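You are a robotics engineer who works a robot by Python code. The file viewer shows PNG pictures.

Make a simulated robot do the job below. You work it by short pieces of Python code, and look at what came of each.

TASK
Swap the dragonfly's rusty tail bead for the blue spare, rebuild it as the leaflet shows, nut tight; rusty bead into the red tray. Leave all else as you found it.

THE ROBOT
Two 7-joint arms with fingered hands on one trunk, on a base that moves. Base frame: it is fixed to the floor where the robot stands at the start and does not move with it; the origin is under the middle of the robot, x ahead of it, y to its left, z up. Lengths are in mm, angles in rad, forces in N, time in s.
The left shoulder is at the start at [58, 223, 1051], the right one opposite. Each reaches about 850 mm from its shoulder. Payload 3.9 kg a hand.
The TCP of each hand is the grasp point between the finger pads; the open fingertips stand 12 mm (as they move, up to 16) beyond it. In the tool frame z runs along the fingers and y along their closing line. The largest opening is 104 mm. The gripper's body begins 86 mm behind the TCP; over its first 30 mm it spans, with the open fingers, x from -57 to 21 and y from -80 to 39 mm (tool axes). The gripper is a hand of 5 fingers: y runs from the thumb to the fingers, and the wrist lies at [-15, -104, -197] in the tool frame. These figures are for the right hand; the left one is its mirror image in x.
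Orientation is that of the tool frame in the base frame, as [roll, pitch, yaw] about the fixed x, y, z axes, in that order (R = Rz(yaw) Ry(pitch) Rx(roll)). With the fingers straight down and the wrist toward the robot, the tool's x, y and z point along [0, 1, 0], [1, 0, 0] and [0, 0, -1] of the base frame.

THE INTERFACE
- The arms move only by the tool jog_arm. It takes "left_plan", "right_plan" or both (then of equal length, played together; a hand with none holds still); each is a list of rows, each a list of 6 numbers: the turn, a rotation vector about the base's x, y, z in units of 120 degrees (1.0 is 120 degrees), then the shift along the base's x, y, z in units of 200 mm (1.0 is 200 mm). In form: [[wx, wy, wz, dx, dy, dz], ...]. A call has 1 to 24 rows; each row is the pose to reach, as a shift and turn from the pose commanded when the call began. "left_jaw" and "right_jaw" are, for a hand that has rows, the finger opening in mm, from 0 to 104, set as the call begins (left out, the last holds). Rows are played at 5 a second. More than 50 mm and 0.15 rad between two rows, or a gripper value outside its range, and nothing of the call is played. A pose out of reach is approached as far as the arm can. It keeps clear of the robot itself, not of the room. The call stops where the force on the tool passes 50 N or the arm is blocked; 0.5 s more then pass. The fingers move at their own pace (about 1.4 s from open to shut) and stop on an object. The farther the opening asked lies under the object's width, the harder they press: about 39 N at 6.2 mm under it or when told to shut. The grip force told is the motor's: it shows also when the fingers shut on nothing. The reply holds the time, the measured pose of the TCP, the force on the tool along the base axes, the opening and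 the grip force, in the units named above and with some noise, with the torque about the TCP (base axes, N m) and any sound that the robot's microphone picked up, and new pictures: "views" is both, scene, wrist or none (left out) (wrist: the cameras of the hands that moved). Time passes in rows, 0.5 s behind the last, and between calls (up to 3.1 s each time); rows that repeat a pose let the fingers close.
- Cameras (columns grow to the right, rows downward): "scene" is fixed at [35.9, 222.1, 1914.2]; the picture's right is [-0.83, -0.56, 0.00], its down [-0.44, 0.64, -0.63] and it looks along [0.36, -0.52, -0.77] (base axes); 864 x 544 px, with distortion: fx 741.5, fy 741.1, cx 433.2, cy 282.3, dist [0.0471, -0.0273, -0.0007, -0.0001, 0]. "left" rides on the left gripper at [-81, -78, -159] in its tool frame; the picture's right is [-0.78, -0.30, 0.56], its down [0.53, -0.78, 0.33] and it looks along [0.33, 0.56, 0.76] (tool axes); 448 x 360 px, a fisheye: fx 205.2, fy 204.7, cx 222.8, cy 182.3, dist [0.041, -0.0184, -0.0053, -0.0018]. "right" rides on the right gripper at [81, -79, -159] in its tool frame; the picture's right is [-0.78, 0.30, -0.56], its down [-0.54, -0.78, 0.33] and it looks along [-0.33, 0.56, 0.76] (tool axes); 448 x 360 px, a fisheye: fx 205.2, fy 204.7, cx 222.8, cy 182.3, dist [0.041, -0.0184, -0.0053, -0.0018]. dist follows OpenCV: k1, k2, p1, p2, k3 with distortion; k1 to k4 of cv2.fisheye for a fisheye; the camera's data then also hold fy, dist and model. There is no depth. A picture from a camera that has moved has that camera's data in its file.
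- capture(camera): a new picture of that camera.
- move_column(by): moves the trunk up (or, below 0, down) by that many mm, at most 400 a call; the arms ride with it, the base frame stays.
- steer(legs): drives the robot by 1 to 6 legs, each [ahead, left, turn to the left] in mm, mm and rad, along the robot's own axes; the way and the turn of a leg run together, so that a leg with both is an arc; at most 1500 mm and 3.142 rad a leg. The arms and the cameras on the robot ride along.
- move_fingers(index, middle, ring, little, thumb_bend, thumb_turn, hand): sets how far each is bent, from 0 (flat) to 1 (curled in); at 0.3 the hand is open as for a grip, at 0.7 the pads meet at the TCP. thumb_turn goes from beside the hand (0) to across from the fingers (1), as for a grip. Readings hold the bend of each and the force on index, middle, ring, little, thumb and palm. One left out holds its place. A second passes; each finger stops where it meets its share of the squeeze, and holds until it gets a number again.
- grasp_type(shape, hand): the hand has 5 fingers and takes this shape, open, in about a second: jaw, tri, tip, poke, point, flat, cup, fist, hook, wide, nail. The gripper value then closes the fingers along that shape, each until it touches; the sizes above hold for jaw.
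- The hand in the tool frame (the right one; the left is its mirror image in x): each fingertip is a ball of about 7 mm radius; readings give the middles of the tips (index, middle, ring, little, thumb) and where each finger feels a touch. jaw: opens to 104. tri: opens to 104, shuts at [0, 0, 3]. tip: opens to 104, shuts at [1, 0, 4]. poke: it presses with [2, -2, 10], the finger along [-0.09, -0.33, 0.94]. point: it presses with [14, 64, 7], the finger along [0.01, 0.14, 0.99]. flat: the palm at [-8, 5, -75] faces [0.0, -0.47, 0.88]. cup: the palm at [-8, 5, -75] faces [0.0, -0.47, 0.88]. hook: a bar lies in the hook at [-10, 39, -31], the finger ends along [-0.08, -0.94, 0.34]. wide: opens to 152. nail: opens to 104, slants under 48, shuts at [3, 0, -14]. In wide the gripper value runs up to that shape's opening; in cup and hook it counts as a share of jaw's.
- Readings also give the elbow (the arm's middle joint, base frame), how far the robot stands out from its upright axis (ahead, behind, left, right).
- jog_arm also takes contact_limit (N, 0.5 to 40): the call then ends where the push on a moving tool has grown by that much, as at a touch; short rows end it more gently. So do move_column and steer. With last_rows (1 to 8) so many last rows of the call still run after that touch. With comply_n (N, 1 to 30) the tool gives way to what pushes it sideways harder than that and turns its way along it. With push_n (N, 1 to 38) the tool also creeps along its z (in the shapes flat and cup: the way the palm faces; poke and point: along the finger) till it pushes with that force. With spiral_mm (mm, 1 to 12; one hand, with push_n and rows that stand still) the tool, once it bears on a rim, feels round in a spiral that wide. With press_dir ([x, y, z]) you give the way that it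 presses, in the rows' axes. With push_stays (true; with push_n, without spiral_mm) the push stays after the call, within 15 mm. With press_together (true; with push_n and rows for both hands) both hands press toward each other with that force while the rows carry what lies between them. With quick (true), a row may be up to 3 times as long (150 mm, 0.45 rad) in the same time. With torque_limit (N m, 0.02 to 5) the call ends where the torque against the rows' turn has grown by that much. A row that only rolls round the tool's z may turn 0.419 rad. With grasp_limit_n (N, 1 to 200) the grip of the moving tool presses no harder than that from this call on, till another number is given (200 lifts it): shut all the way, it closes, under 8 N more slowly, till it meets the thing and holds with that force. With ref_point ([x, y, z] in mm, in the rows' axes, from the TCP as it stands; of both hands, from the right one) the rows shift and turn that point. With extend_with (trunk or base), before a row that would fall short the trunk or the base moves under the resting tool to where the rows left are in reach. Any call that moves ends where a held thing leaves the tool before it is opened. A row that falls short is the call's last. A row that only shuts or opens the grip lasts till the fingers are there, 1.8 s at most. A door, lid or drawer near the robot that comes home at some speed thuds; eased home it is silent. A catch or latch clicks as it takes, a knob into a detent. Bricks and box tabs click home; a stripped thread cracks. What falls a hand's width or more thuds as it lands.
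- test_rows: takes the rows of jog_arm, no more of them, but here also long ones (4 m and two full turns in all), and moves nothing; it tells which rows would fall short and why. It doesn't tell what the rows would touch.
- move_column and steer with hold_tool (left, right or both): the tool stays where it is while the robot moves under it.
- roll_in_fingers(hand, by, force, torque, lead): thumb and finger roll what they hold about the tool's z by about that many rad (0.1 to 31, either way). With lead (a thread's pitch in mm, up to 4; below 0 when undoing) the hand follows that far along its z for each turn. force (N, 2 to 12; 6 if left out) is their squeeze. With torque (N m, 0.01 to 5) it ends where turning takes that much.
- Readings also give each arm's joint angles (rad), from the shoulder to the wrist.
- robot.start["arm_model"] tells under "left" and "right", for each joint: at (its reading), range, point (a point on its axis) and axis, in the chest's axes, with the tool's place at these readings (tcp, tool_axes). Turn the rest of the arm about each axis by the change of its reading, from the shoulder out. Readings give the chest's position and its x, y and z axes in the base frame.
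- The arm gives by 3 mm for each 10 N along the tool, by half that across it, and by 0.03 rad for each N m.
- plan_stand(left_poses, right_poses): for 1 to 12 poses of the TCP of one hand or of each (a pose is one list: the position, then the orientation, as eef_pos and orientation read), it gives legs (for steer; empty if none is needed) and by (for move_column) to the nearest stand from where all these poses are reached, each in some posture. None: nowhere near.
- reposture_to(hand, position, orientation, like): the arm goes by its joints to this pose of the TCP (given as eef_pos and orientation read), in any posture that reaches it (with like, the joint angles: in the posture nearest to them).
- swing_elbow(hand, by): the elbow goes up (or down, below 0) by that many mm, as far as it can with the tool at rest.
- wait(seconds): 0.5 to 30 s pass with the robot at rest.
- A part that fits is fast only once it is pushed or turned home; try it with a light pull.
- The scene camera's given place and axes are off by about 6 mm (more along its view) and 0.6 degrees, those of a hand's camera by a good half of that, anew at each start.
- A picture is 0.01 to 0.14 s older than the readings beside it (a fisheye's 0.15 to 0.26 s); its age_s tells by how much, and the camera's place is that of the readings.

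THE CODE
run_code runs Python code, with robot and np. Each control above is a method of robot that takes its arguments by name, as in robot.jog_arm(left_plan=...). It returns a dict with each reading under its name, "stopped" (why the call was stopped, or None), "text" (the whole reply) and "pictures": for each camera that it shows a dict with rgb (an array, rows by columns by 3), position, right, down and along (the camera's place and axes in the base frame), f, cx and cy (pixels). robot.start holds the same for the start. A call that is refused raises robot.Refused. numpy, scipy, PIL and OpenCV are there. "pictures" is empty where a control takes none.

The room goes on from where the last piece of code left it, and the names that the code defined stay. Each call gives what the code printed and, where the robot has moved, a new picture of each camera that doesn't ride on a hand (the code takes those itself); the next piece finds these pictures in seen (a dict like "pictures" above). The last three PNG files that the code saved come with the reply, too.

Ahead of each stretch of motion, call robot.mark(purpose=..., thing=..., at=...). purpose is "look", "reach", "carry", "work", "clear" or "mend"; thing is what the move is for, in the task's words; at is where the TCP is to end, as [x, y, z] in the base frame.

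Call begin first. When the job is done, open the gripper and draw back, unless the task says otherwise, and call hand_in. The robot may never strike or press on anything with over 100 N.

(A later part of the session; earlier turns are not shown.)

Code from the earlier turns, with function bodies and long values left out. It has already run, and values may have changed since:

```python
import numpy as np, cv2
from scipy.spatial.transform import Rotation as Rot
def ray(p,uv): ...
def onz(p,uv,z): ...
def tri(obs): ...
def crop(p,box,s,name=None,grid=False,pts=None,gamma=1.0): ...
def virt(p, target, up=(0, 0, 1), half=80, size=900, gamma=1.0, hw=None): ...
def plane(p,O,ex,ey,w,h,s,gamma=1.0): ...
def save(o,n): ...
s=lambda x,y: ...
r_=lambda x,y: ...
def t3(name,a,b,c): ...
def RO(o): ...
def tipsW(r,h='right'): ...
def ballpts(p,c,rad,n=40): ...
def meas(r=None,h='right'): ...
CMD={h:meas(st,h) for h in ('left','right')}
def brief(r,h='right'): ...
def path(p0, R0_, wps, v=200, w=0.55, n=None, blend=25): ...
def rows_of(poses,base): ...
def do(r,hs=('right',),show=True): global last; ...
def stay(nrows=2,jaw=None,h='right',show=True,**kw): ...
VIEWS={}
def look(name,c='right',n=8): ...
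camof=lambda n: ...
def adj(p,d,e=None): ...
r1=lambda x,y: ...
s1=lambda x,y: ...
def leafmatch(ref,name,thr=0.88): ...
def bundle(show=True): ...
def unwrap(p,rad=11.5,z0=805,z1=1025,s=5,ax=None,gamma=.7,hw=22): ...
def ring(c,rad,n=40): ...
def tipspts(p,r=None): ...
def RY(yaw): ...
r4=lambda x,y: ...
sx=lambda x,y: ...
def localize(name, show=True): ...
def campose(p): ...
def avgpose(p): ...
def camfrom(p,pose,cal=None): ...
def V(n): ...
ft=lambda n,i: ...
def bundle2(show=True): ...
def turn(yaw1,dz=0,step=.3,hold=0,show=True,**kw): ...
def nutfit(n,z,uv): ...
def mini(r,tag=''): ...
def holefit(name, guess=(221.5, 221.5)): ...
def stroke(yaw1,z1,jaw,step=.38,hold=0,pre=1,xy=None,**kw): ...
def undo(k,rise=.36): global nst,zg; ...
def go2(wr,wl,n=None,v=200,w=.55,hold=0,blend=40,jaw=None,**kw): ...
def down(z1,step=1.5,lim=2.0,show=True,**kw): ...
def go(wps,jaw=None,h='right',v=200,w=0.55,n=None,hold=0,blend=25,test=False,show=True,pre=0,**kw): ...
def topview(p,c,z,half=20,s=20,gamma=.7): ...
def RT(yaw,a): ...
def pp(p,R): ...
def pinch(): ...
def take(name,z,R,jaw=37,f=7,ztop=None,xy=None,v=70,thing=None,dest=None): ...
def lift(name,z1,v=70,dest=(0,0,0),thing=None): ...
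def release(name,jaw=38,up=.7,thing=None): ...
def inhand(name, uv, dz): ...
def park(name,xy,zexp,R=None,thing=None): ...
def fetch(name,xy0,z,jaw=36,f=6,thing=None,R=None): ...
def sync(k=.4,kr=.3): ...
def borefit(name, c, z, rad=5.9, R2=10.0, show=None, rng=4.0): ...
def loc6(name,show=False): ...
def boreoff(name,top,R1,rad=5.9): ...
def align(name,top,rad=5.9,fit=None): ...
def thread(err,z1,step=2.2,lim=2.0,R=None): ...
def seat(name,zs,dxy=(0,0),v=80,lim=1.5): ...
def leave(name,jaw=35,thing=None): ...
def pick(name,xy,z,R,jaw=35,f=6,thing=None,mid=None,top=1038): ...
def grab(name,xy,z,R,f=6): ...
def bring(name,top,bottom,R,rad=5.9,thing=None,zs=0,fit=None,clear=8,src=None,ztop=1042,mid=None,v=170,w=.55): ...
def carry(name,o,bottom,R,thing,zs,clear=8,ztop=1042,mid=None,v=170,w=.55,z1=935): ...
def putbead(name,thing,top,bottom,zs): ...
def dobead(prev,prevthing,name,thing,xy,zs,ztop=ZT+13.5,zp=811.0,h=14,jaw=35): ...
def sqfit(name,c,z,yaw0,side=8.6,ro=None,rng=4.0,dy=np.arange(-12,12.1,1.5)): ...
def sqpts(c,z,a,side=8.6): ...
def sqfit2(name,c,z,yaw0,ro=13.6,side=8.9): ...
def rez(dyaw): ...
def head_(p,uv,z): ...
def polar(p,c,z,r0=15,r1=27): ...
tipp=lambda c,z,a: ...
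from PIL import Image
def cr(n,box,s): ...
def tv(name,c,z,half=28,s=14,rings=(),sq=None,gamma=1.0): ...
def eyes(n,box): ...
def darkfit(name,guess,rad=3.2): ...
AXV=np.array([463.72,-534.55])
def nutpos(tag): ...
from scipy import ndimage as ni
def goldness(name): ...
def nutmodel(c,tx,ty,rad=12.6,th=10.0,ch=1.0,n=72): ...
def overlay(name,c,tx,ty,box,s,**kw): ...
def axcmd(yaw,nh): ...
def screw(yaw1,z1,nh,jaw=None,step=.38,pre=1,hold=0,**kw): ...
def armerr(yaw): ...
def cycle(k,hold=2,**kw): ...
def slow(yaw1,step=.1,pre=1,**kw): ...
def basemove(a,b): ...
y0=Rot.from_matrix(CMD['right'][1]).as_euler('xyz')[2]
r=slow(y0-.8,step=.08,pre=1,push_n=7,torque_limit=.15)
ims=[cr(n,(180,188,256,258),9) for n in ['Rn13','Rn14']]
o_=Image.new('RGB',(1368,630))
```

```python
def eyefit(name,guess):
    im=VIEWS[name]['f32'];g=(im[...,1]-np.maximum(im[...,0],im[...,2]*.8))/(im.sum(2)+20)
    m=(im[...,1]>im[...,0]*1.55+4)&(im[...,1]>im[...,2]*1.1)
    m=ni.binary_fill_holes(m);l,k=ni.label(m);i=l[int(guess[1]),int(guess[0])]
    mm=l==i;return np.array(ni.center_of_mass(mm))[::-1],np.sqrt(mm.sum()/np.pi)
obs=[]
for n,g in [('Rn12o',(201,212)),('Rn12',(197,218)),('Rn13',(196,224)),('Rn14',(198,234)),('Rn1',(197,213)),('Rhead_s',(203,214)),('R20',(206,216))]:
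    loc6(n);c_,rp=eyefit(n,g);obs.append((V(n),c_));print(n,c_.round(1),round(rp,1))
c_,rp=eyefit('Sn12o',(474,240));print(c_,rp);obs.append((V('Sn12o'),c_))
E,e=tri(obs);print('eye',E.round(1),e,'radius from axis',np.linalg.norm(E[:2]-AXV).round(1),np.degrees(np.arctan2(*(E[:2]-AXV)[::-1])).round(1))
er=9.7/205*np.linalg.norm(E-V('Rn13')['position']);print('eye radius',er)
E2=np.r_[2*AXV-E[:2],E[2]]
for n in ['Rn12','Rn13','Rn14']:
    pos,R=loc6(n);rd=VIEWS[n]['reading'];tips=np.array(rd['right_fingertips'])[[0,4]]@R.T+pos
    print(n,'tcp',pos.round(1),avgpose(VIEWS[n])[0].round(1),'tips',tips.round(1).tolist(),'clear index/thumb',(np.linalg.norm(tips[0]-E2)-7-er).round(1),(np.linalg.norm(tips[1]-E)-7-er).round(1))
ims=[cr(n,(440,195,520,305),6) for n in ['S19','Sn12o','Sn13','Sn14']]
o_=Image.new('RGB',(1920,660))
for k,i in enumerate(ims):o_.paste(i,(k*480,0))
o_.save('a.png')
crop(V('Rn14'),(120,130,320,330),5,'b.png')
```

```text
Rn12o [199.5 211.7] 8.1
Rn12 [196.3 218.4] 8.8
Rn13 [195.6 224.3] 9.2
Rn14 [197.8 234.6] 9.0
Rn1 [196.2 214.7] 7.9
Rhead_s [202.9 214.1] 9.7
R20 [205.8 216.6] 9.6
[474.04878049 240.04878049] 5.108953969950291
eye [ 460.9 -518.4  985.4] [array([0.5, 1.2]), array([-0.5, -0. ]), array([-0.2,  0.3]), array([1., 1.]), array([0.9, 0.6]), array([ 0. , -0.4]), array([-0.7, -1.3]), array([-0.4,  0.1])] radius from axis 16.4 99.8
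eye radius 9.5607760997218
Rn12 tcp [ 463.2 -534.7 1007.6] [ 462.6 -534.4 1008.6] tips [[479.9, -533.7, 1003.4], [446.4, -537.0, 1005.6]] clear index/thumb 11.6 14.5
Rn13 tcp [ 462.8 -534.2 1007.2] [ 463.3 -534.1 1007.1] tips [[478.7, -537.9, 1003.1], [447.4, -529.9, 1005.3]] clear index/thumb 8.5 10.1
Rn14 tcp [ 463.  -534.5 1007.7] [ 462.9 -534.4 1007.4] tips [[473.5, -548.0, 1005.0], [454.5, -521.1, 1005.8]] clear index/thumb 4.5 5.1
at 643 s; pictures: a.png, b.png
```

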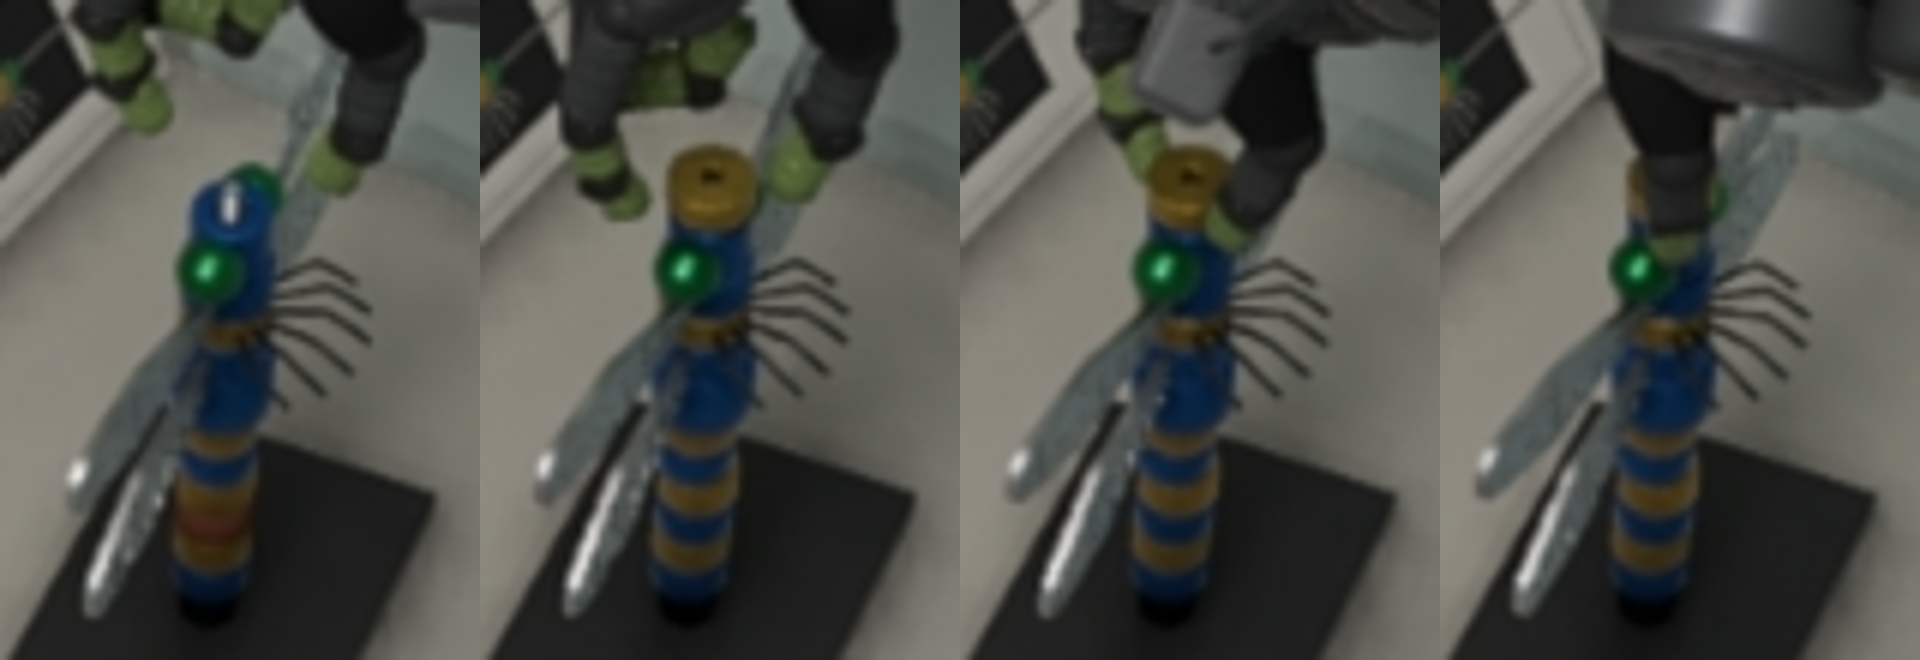

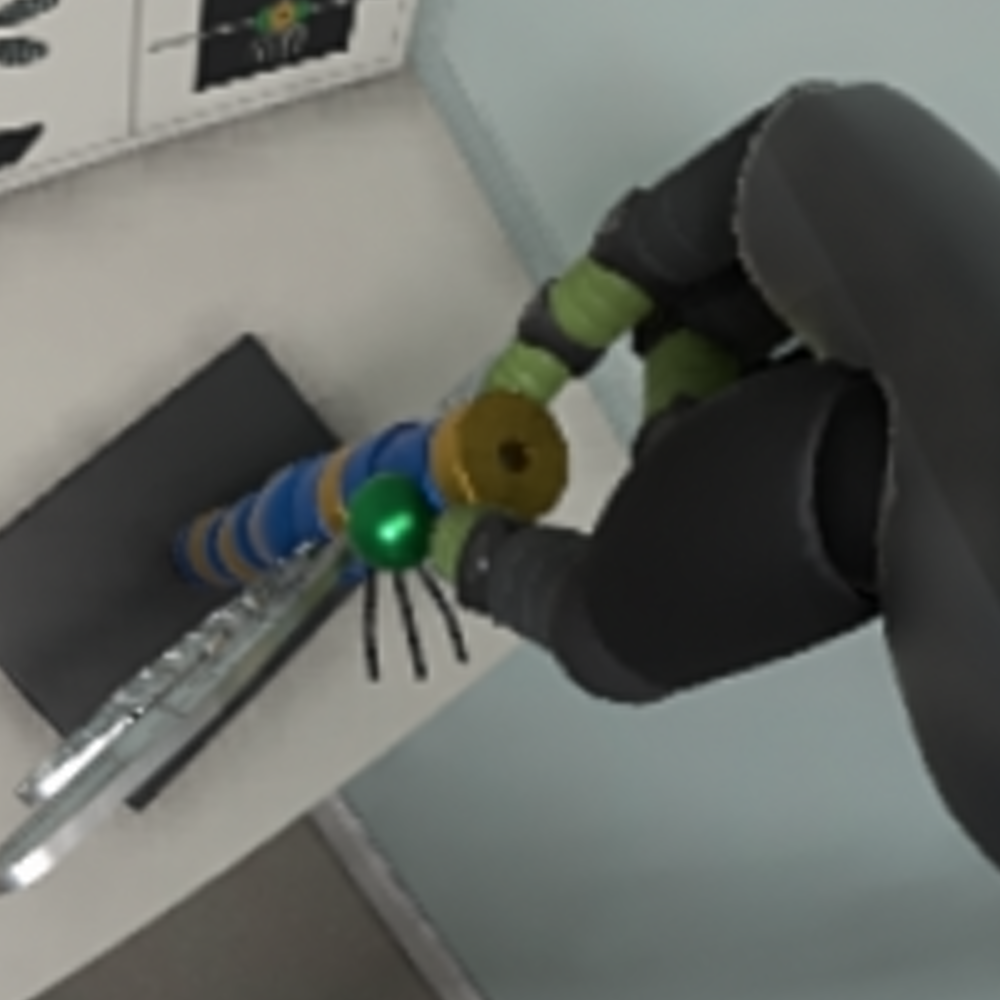

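```python
robot.mark(purpose='clear',thing='nut',at=[310,-470,1110])
r=stay(1,jaw=40,grasp_limit_n=200,show=False);mini(r,'open')
p0,R0_=CMD['right']
wr=[(np.r_[p0[:2],1065],R0_),(np.array([310.,-470,1110]),RY(1.2))]
t=go(wr,test=True);print(t);assert t.startswith('every')
r=go(wr,jaw=104,v=150,w=.5,blend=30,hold=2,show=False);mini(r,'away');print(r['right_elbow'])
look('Rend');look('Send','scene')
print('base shift px',basemove('Sn12','Send'))
crop(V('Send'),(420,175,530,345),6,'a.png')
Image.fromarray(np.clip(V('Rend')['rgb'],0,255).astype(np.uint8)).resize((1344,1080),Image.BICUBIC).save('b.png')
ims=[cr(n,(230,60,600,500),2) for n in ['S0','Send']]
o_=Image.new('RGB',(1480,880))
for k,i in enumerate(ims):o_.paste(i,(k*740,0))
o_.save('c.png')
```

```text
open t=644.8 stop=None pos=[464.0, -534.9, 1004.9] yaw=0.545 meanF=[-0.85, 0.03, 0.98] M=[-0.01, 0.04, 0.02] gap=40.0 ff=0.0,0.0 tips=[0.3, 26.8, 4.0],[0.4, -27.9, 3.0] cmdz=1007.8
every row is in reach
right fingertips at the last pose, as now bent (base frame): [[336.0, -480.0, 1104.0], [304.0, -477.0, 1155.0], [294.0, -491.0, 1164.0], [290.0, -501.0, 1170.0], [285.0, -460.0, 1105.0]]
away t=648.1 stop=None pos=[311.4, -470.2, 1107.5] yaw=1.191 meanF=[-0.17, 0.03, -0.16] M=[0.03, -0.01, -0.03] gap=98.7 ff=0.0,0.1 tips=[-0.1, 57.9, 1.5],[0.6, -59.9, 1.2] cmdz=1110.0
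[-14.6, -534.8, 1116.9]
base shift px [[-0.01, -0.03], [-0.02, 0.02], [-0.01, 0.1], [-0.84, 0.12], [-0.71, -0.08]]
at 648 s; pictures: scene, a.png, b.png, c.png
```

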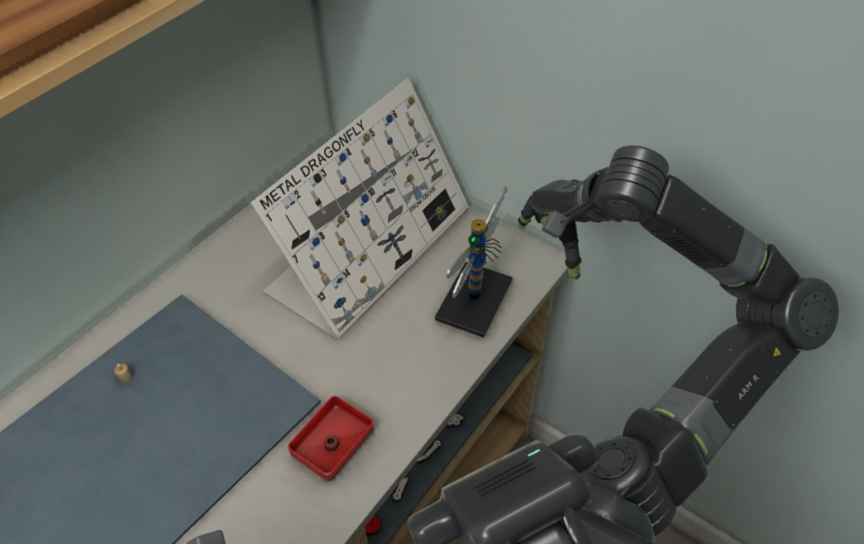

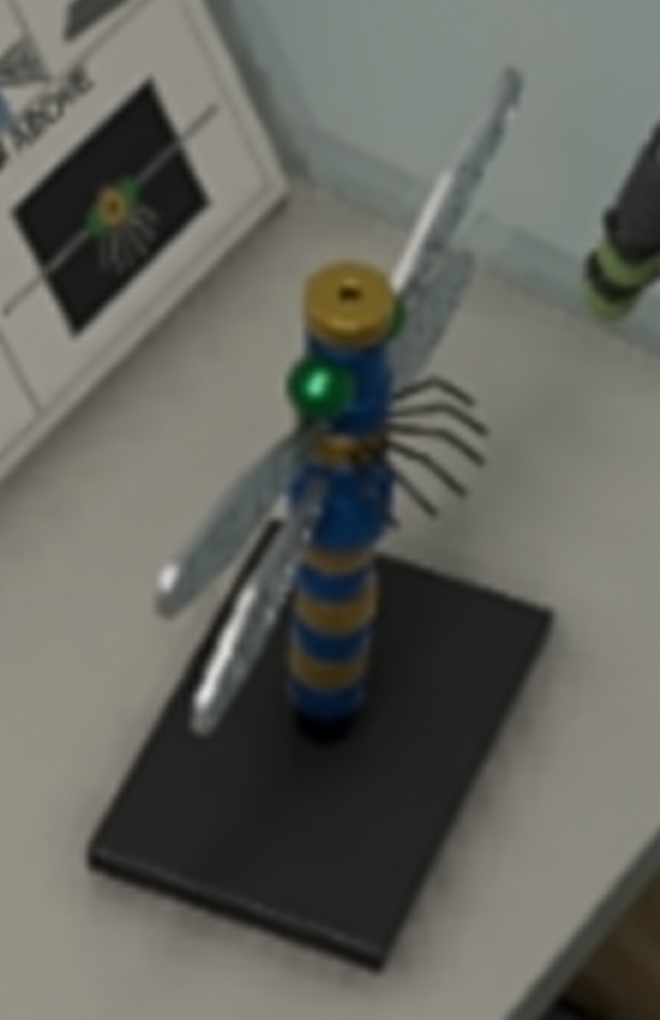

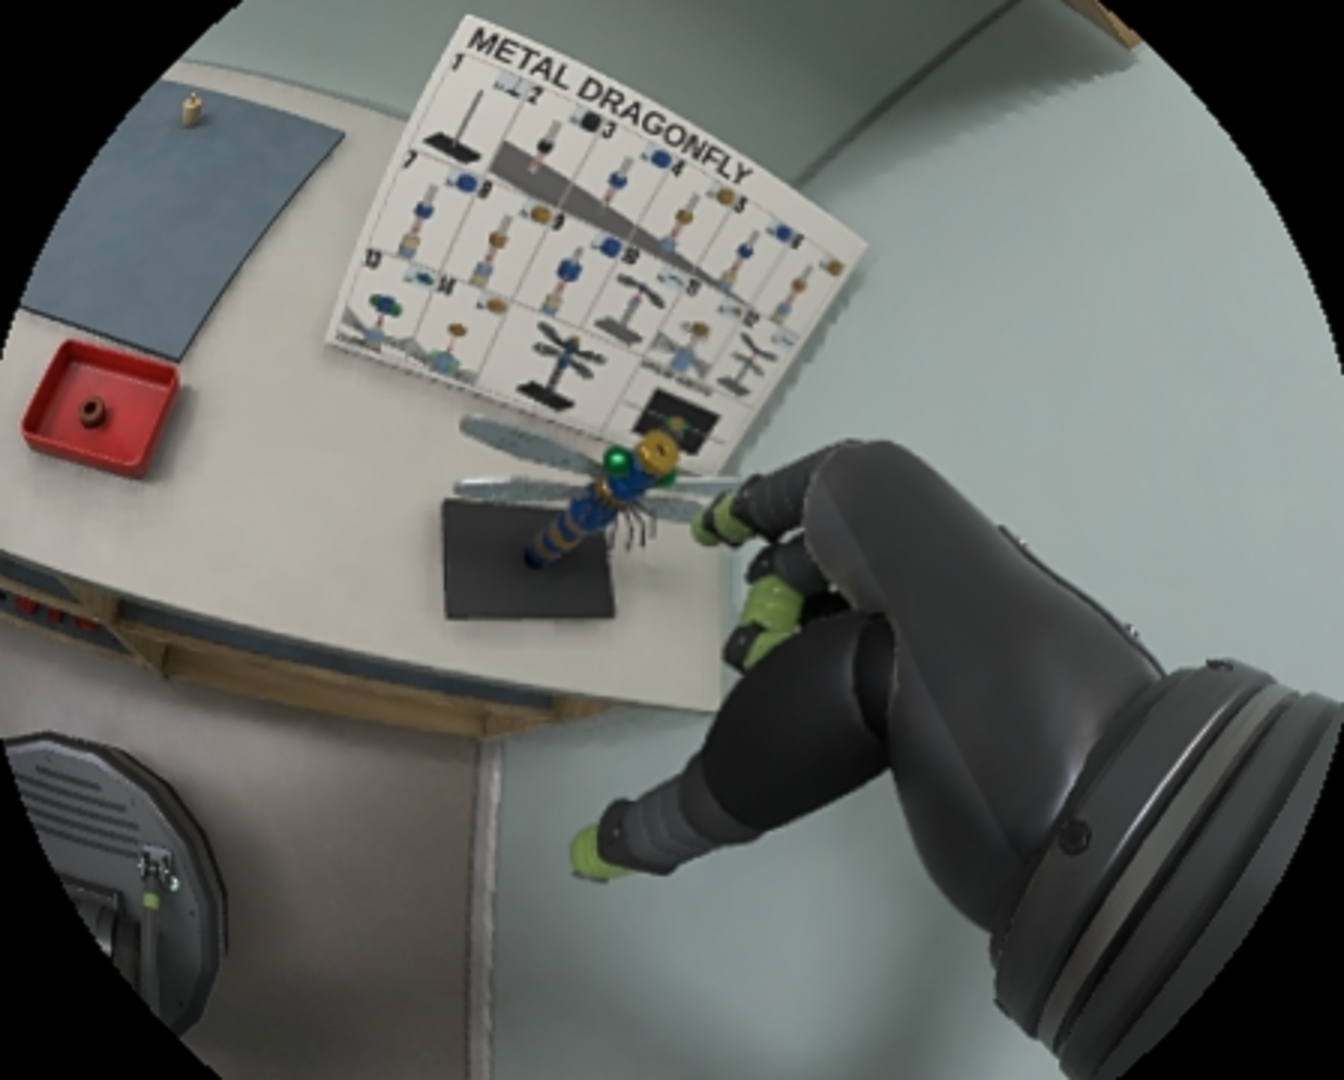

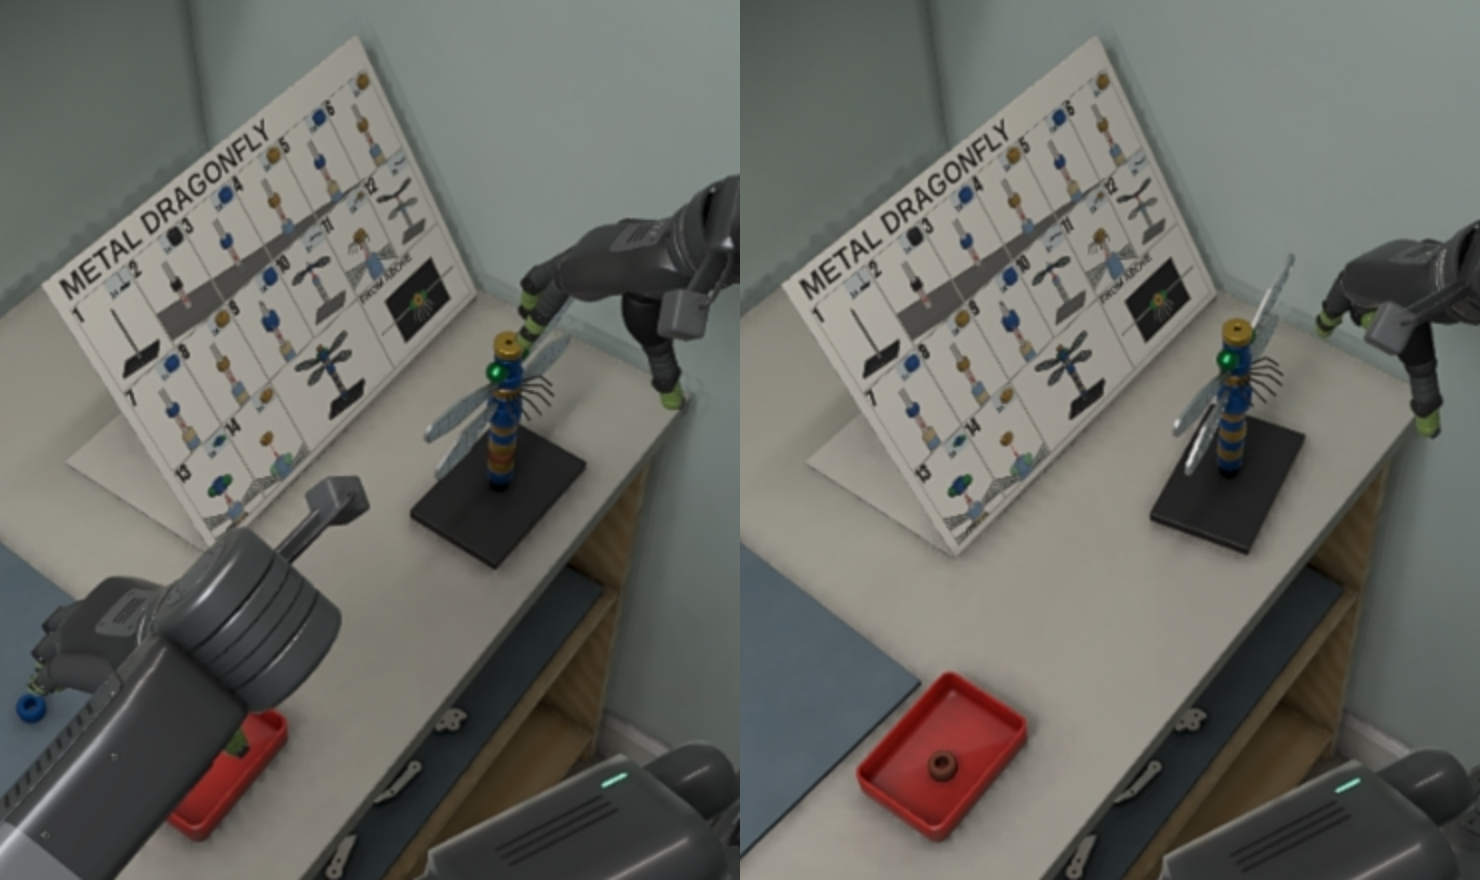

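Request:
hand_in()

```text
Handed in.
```

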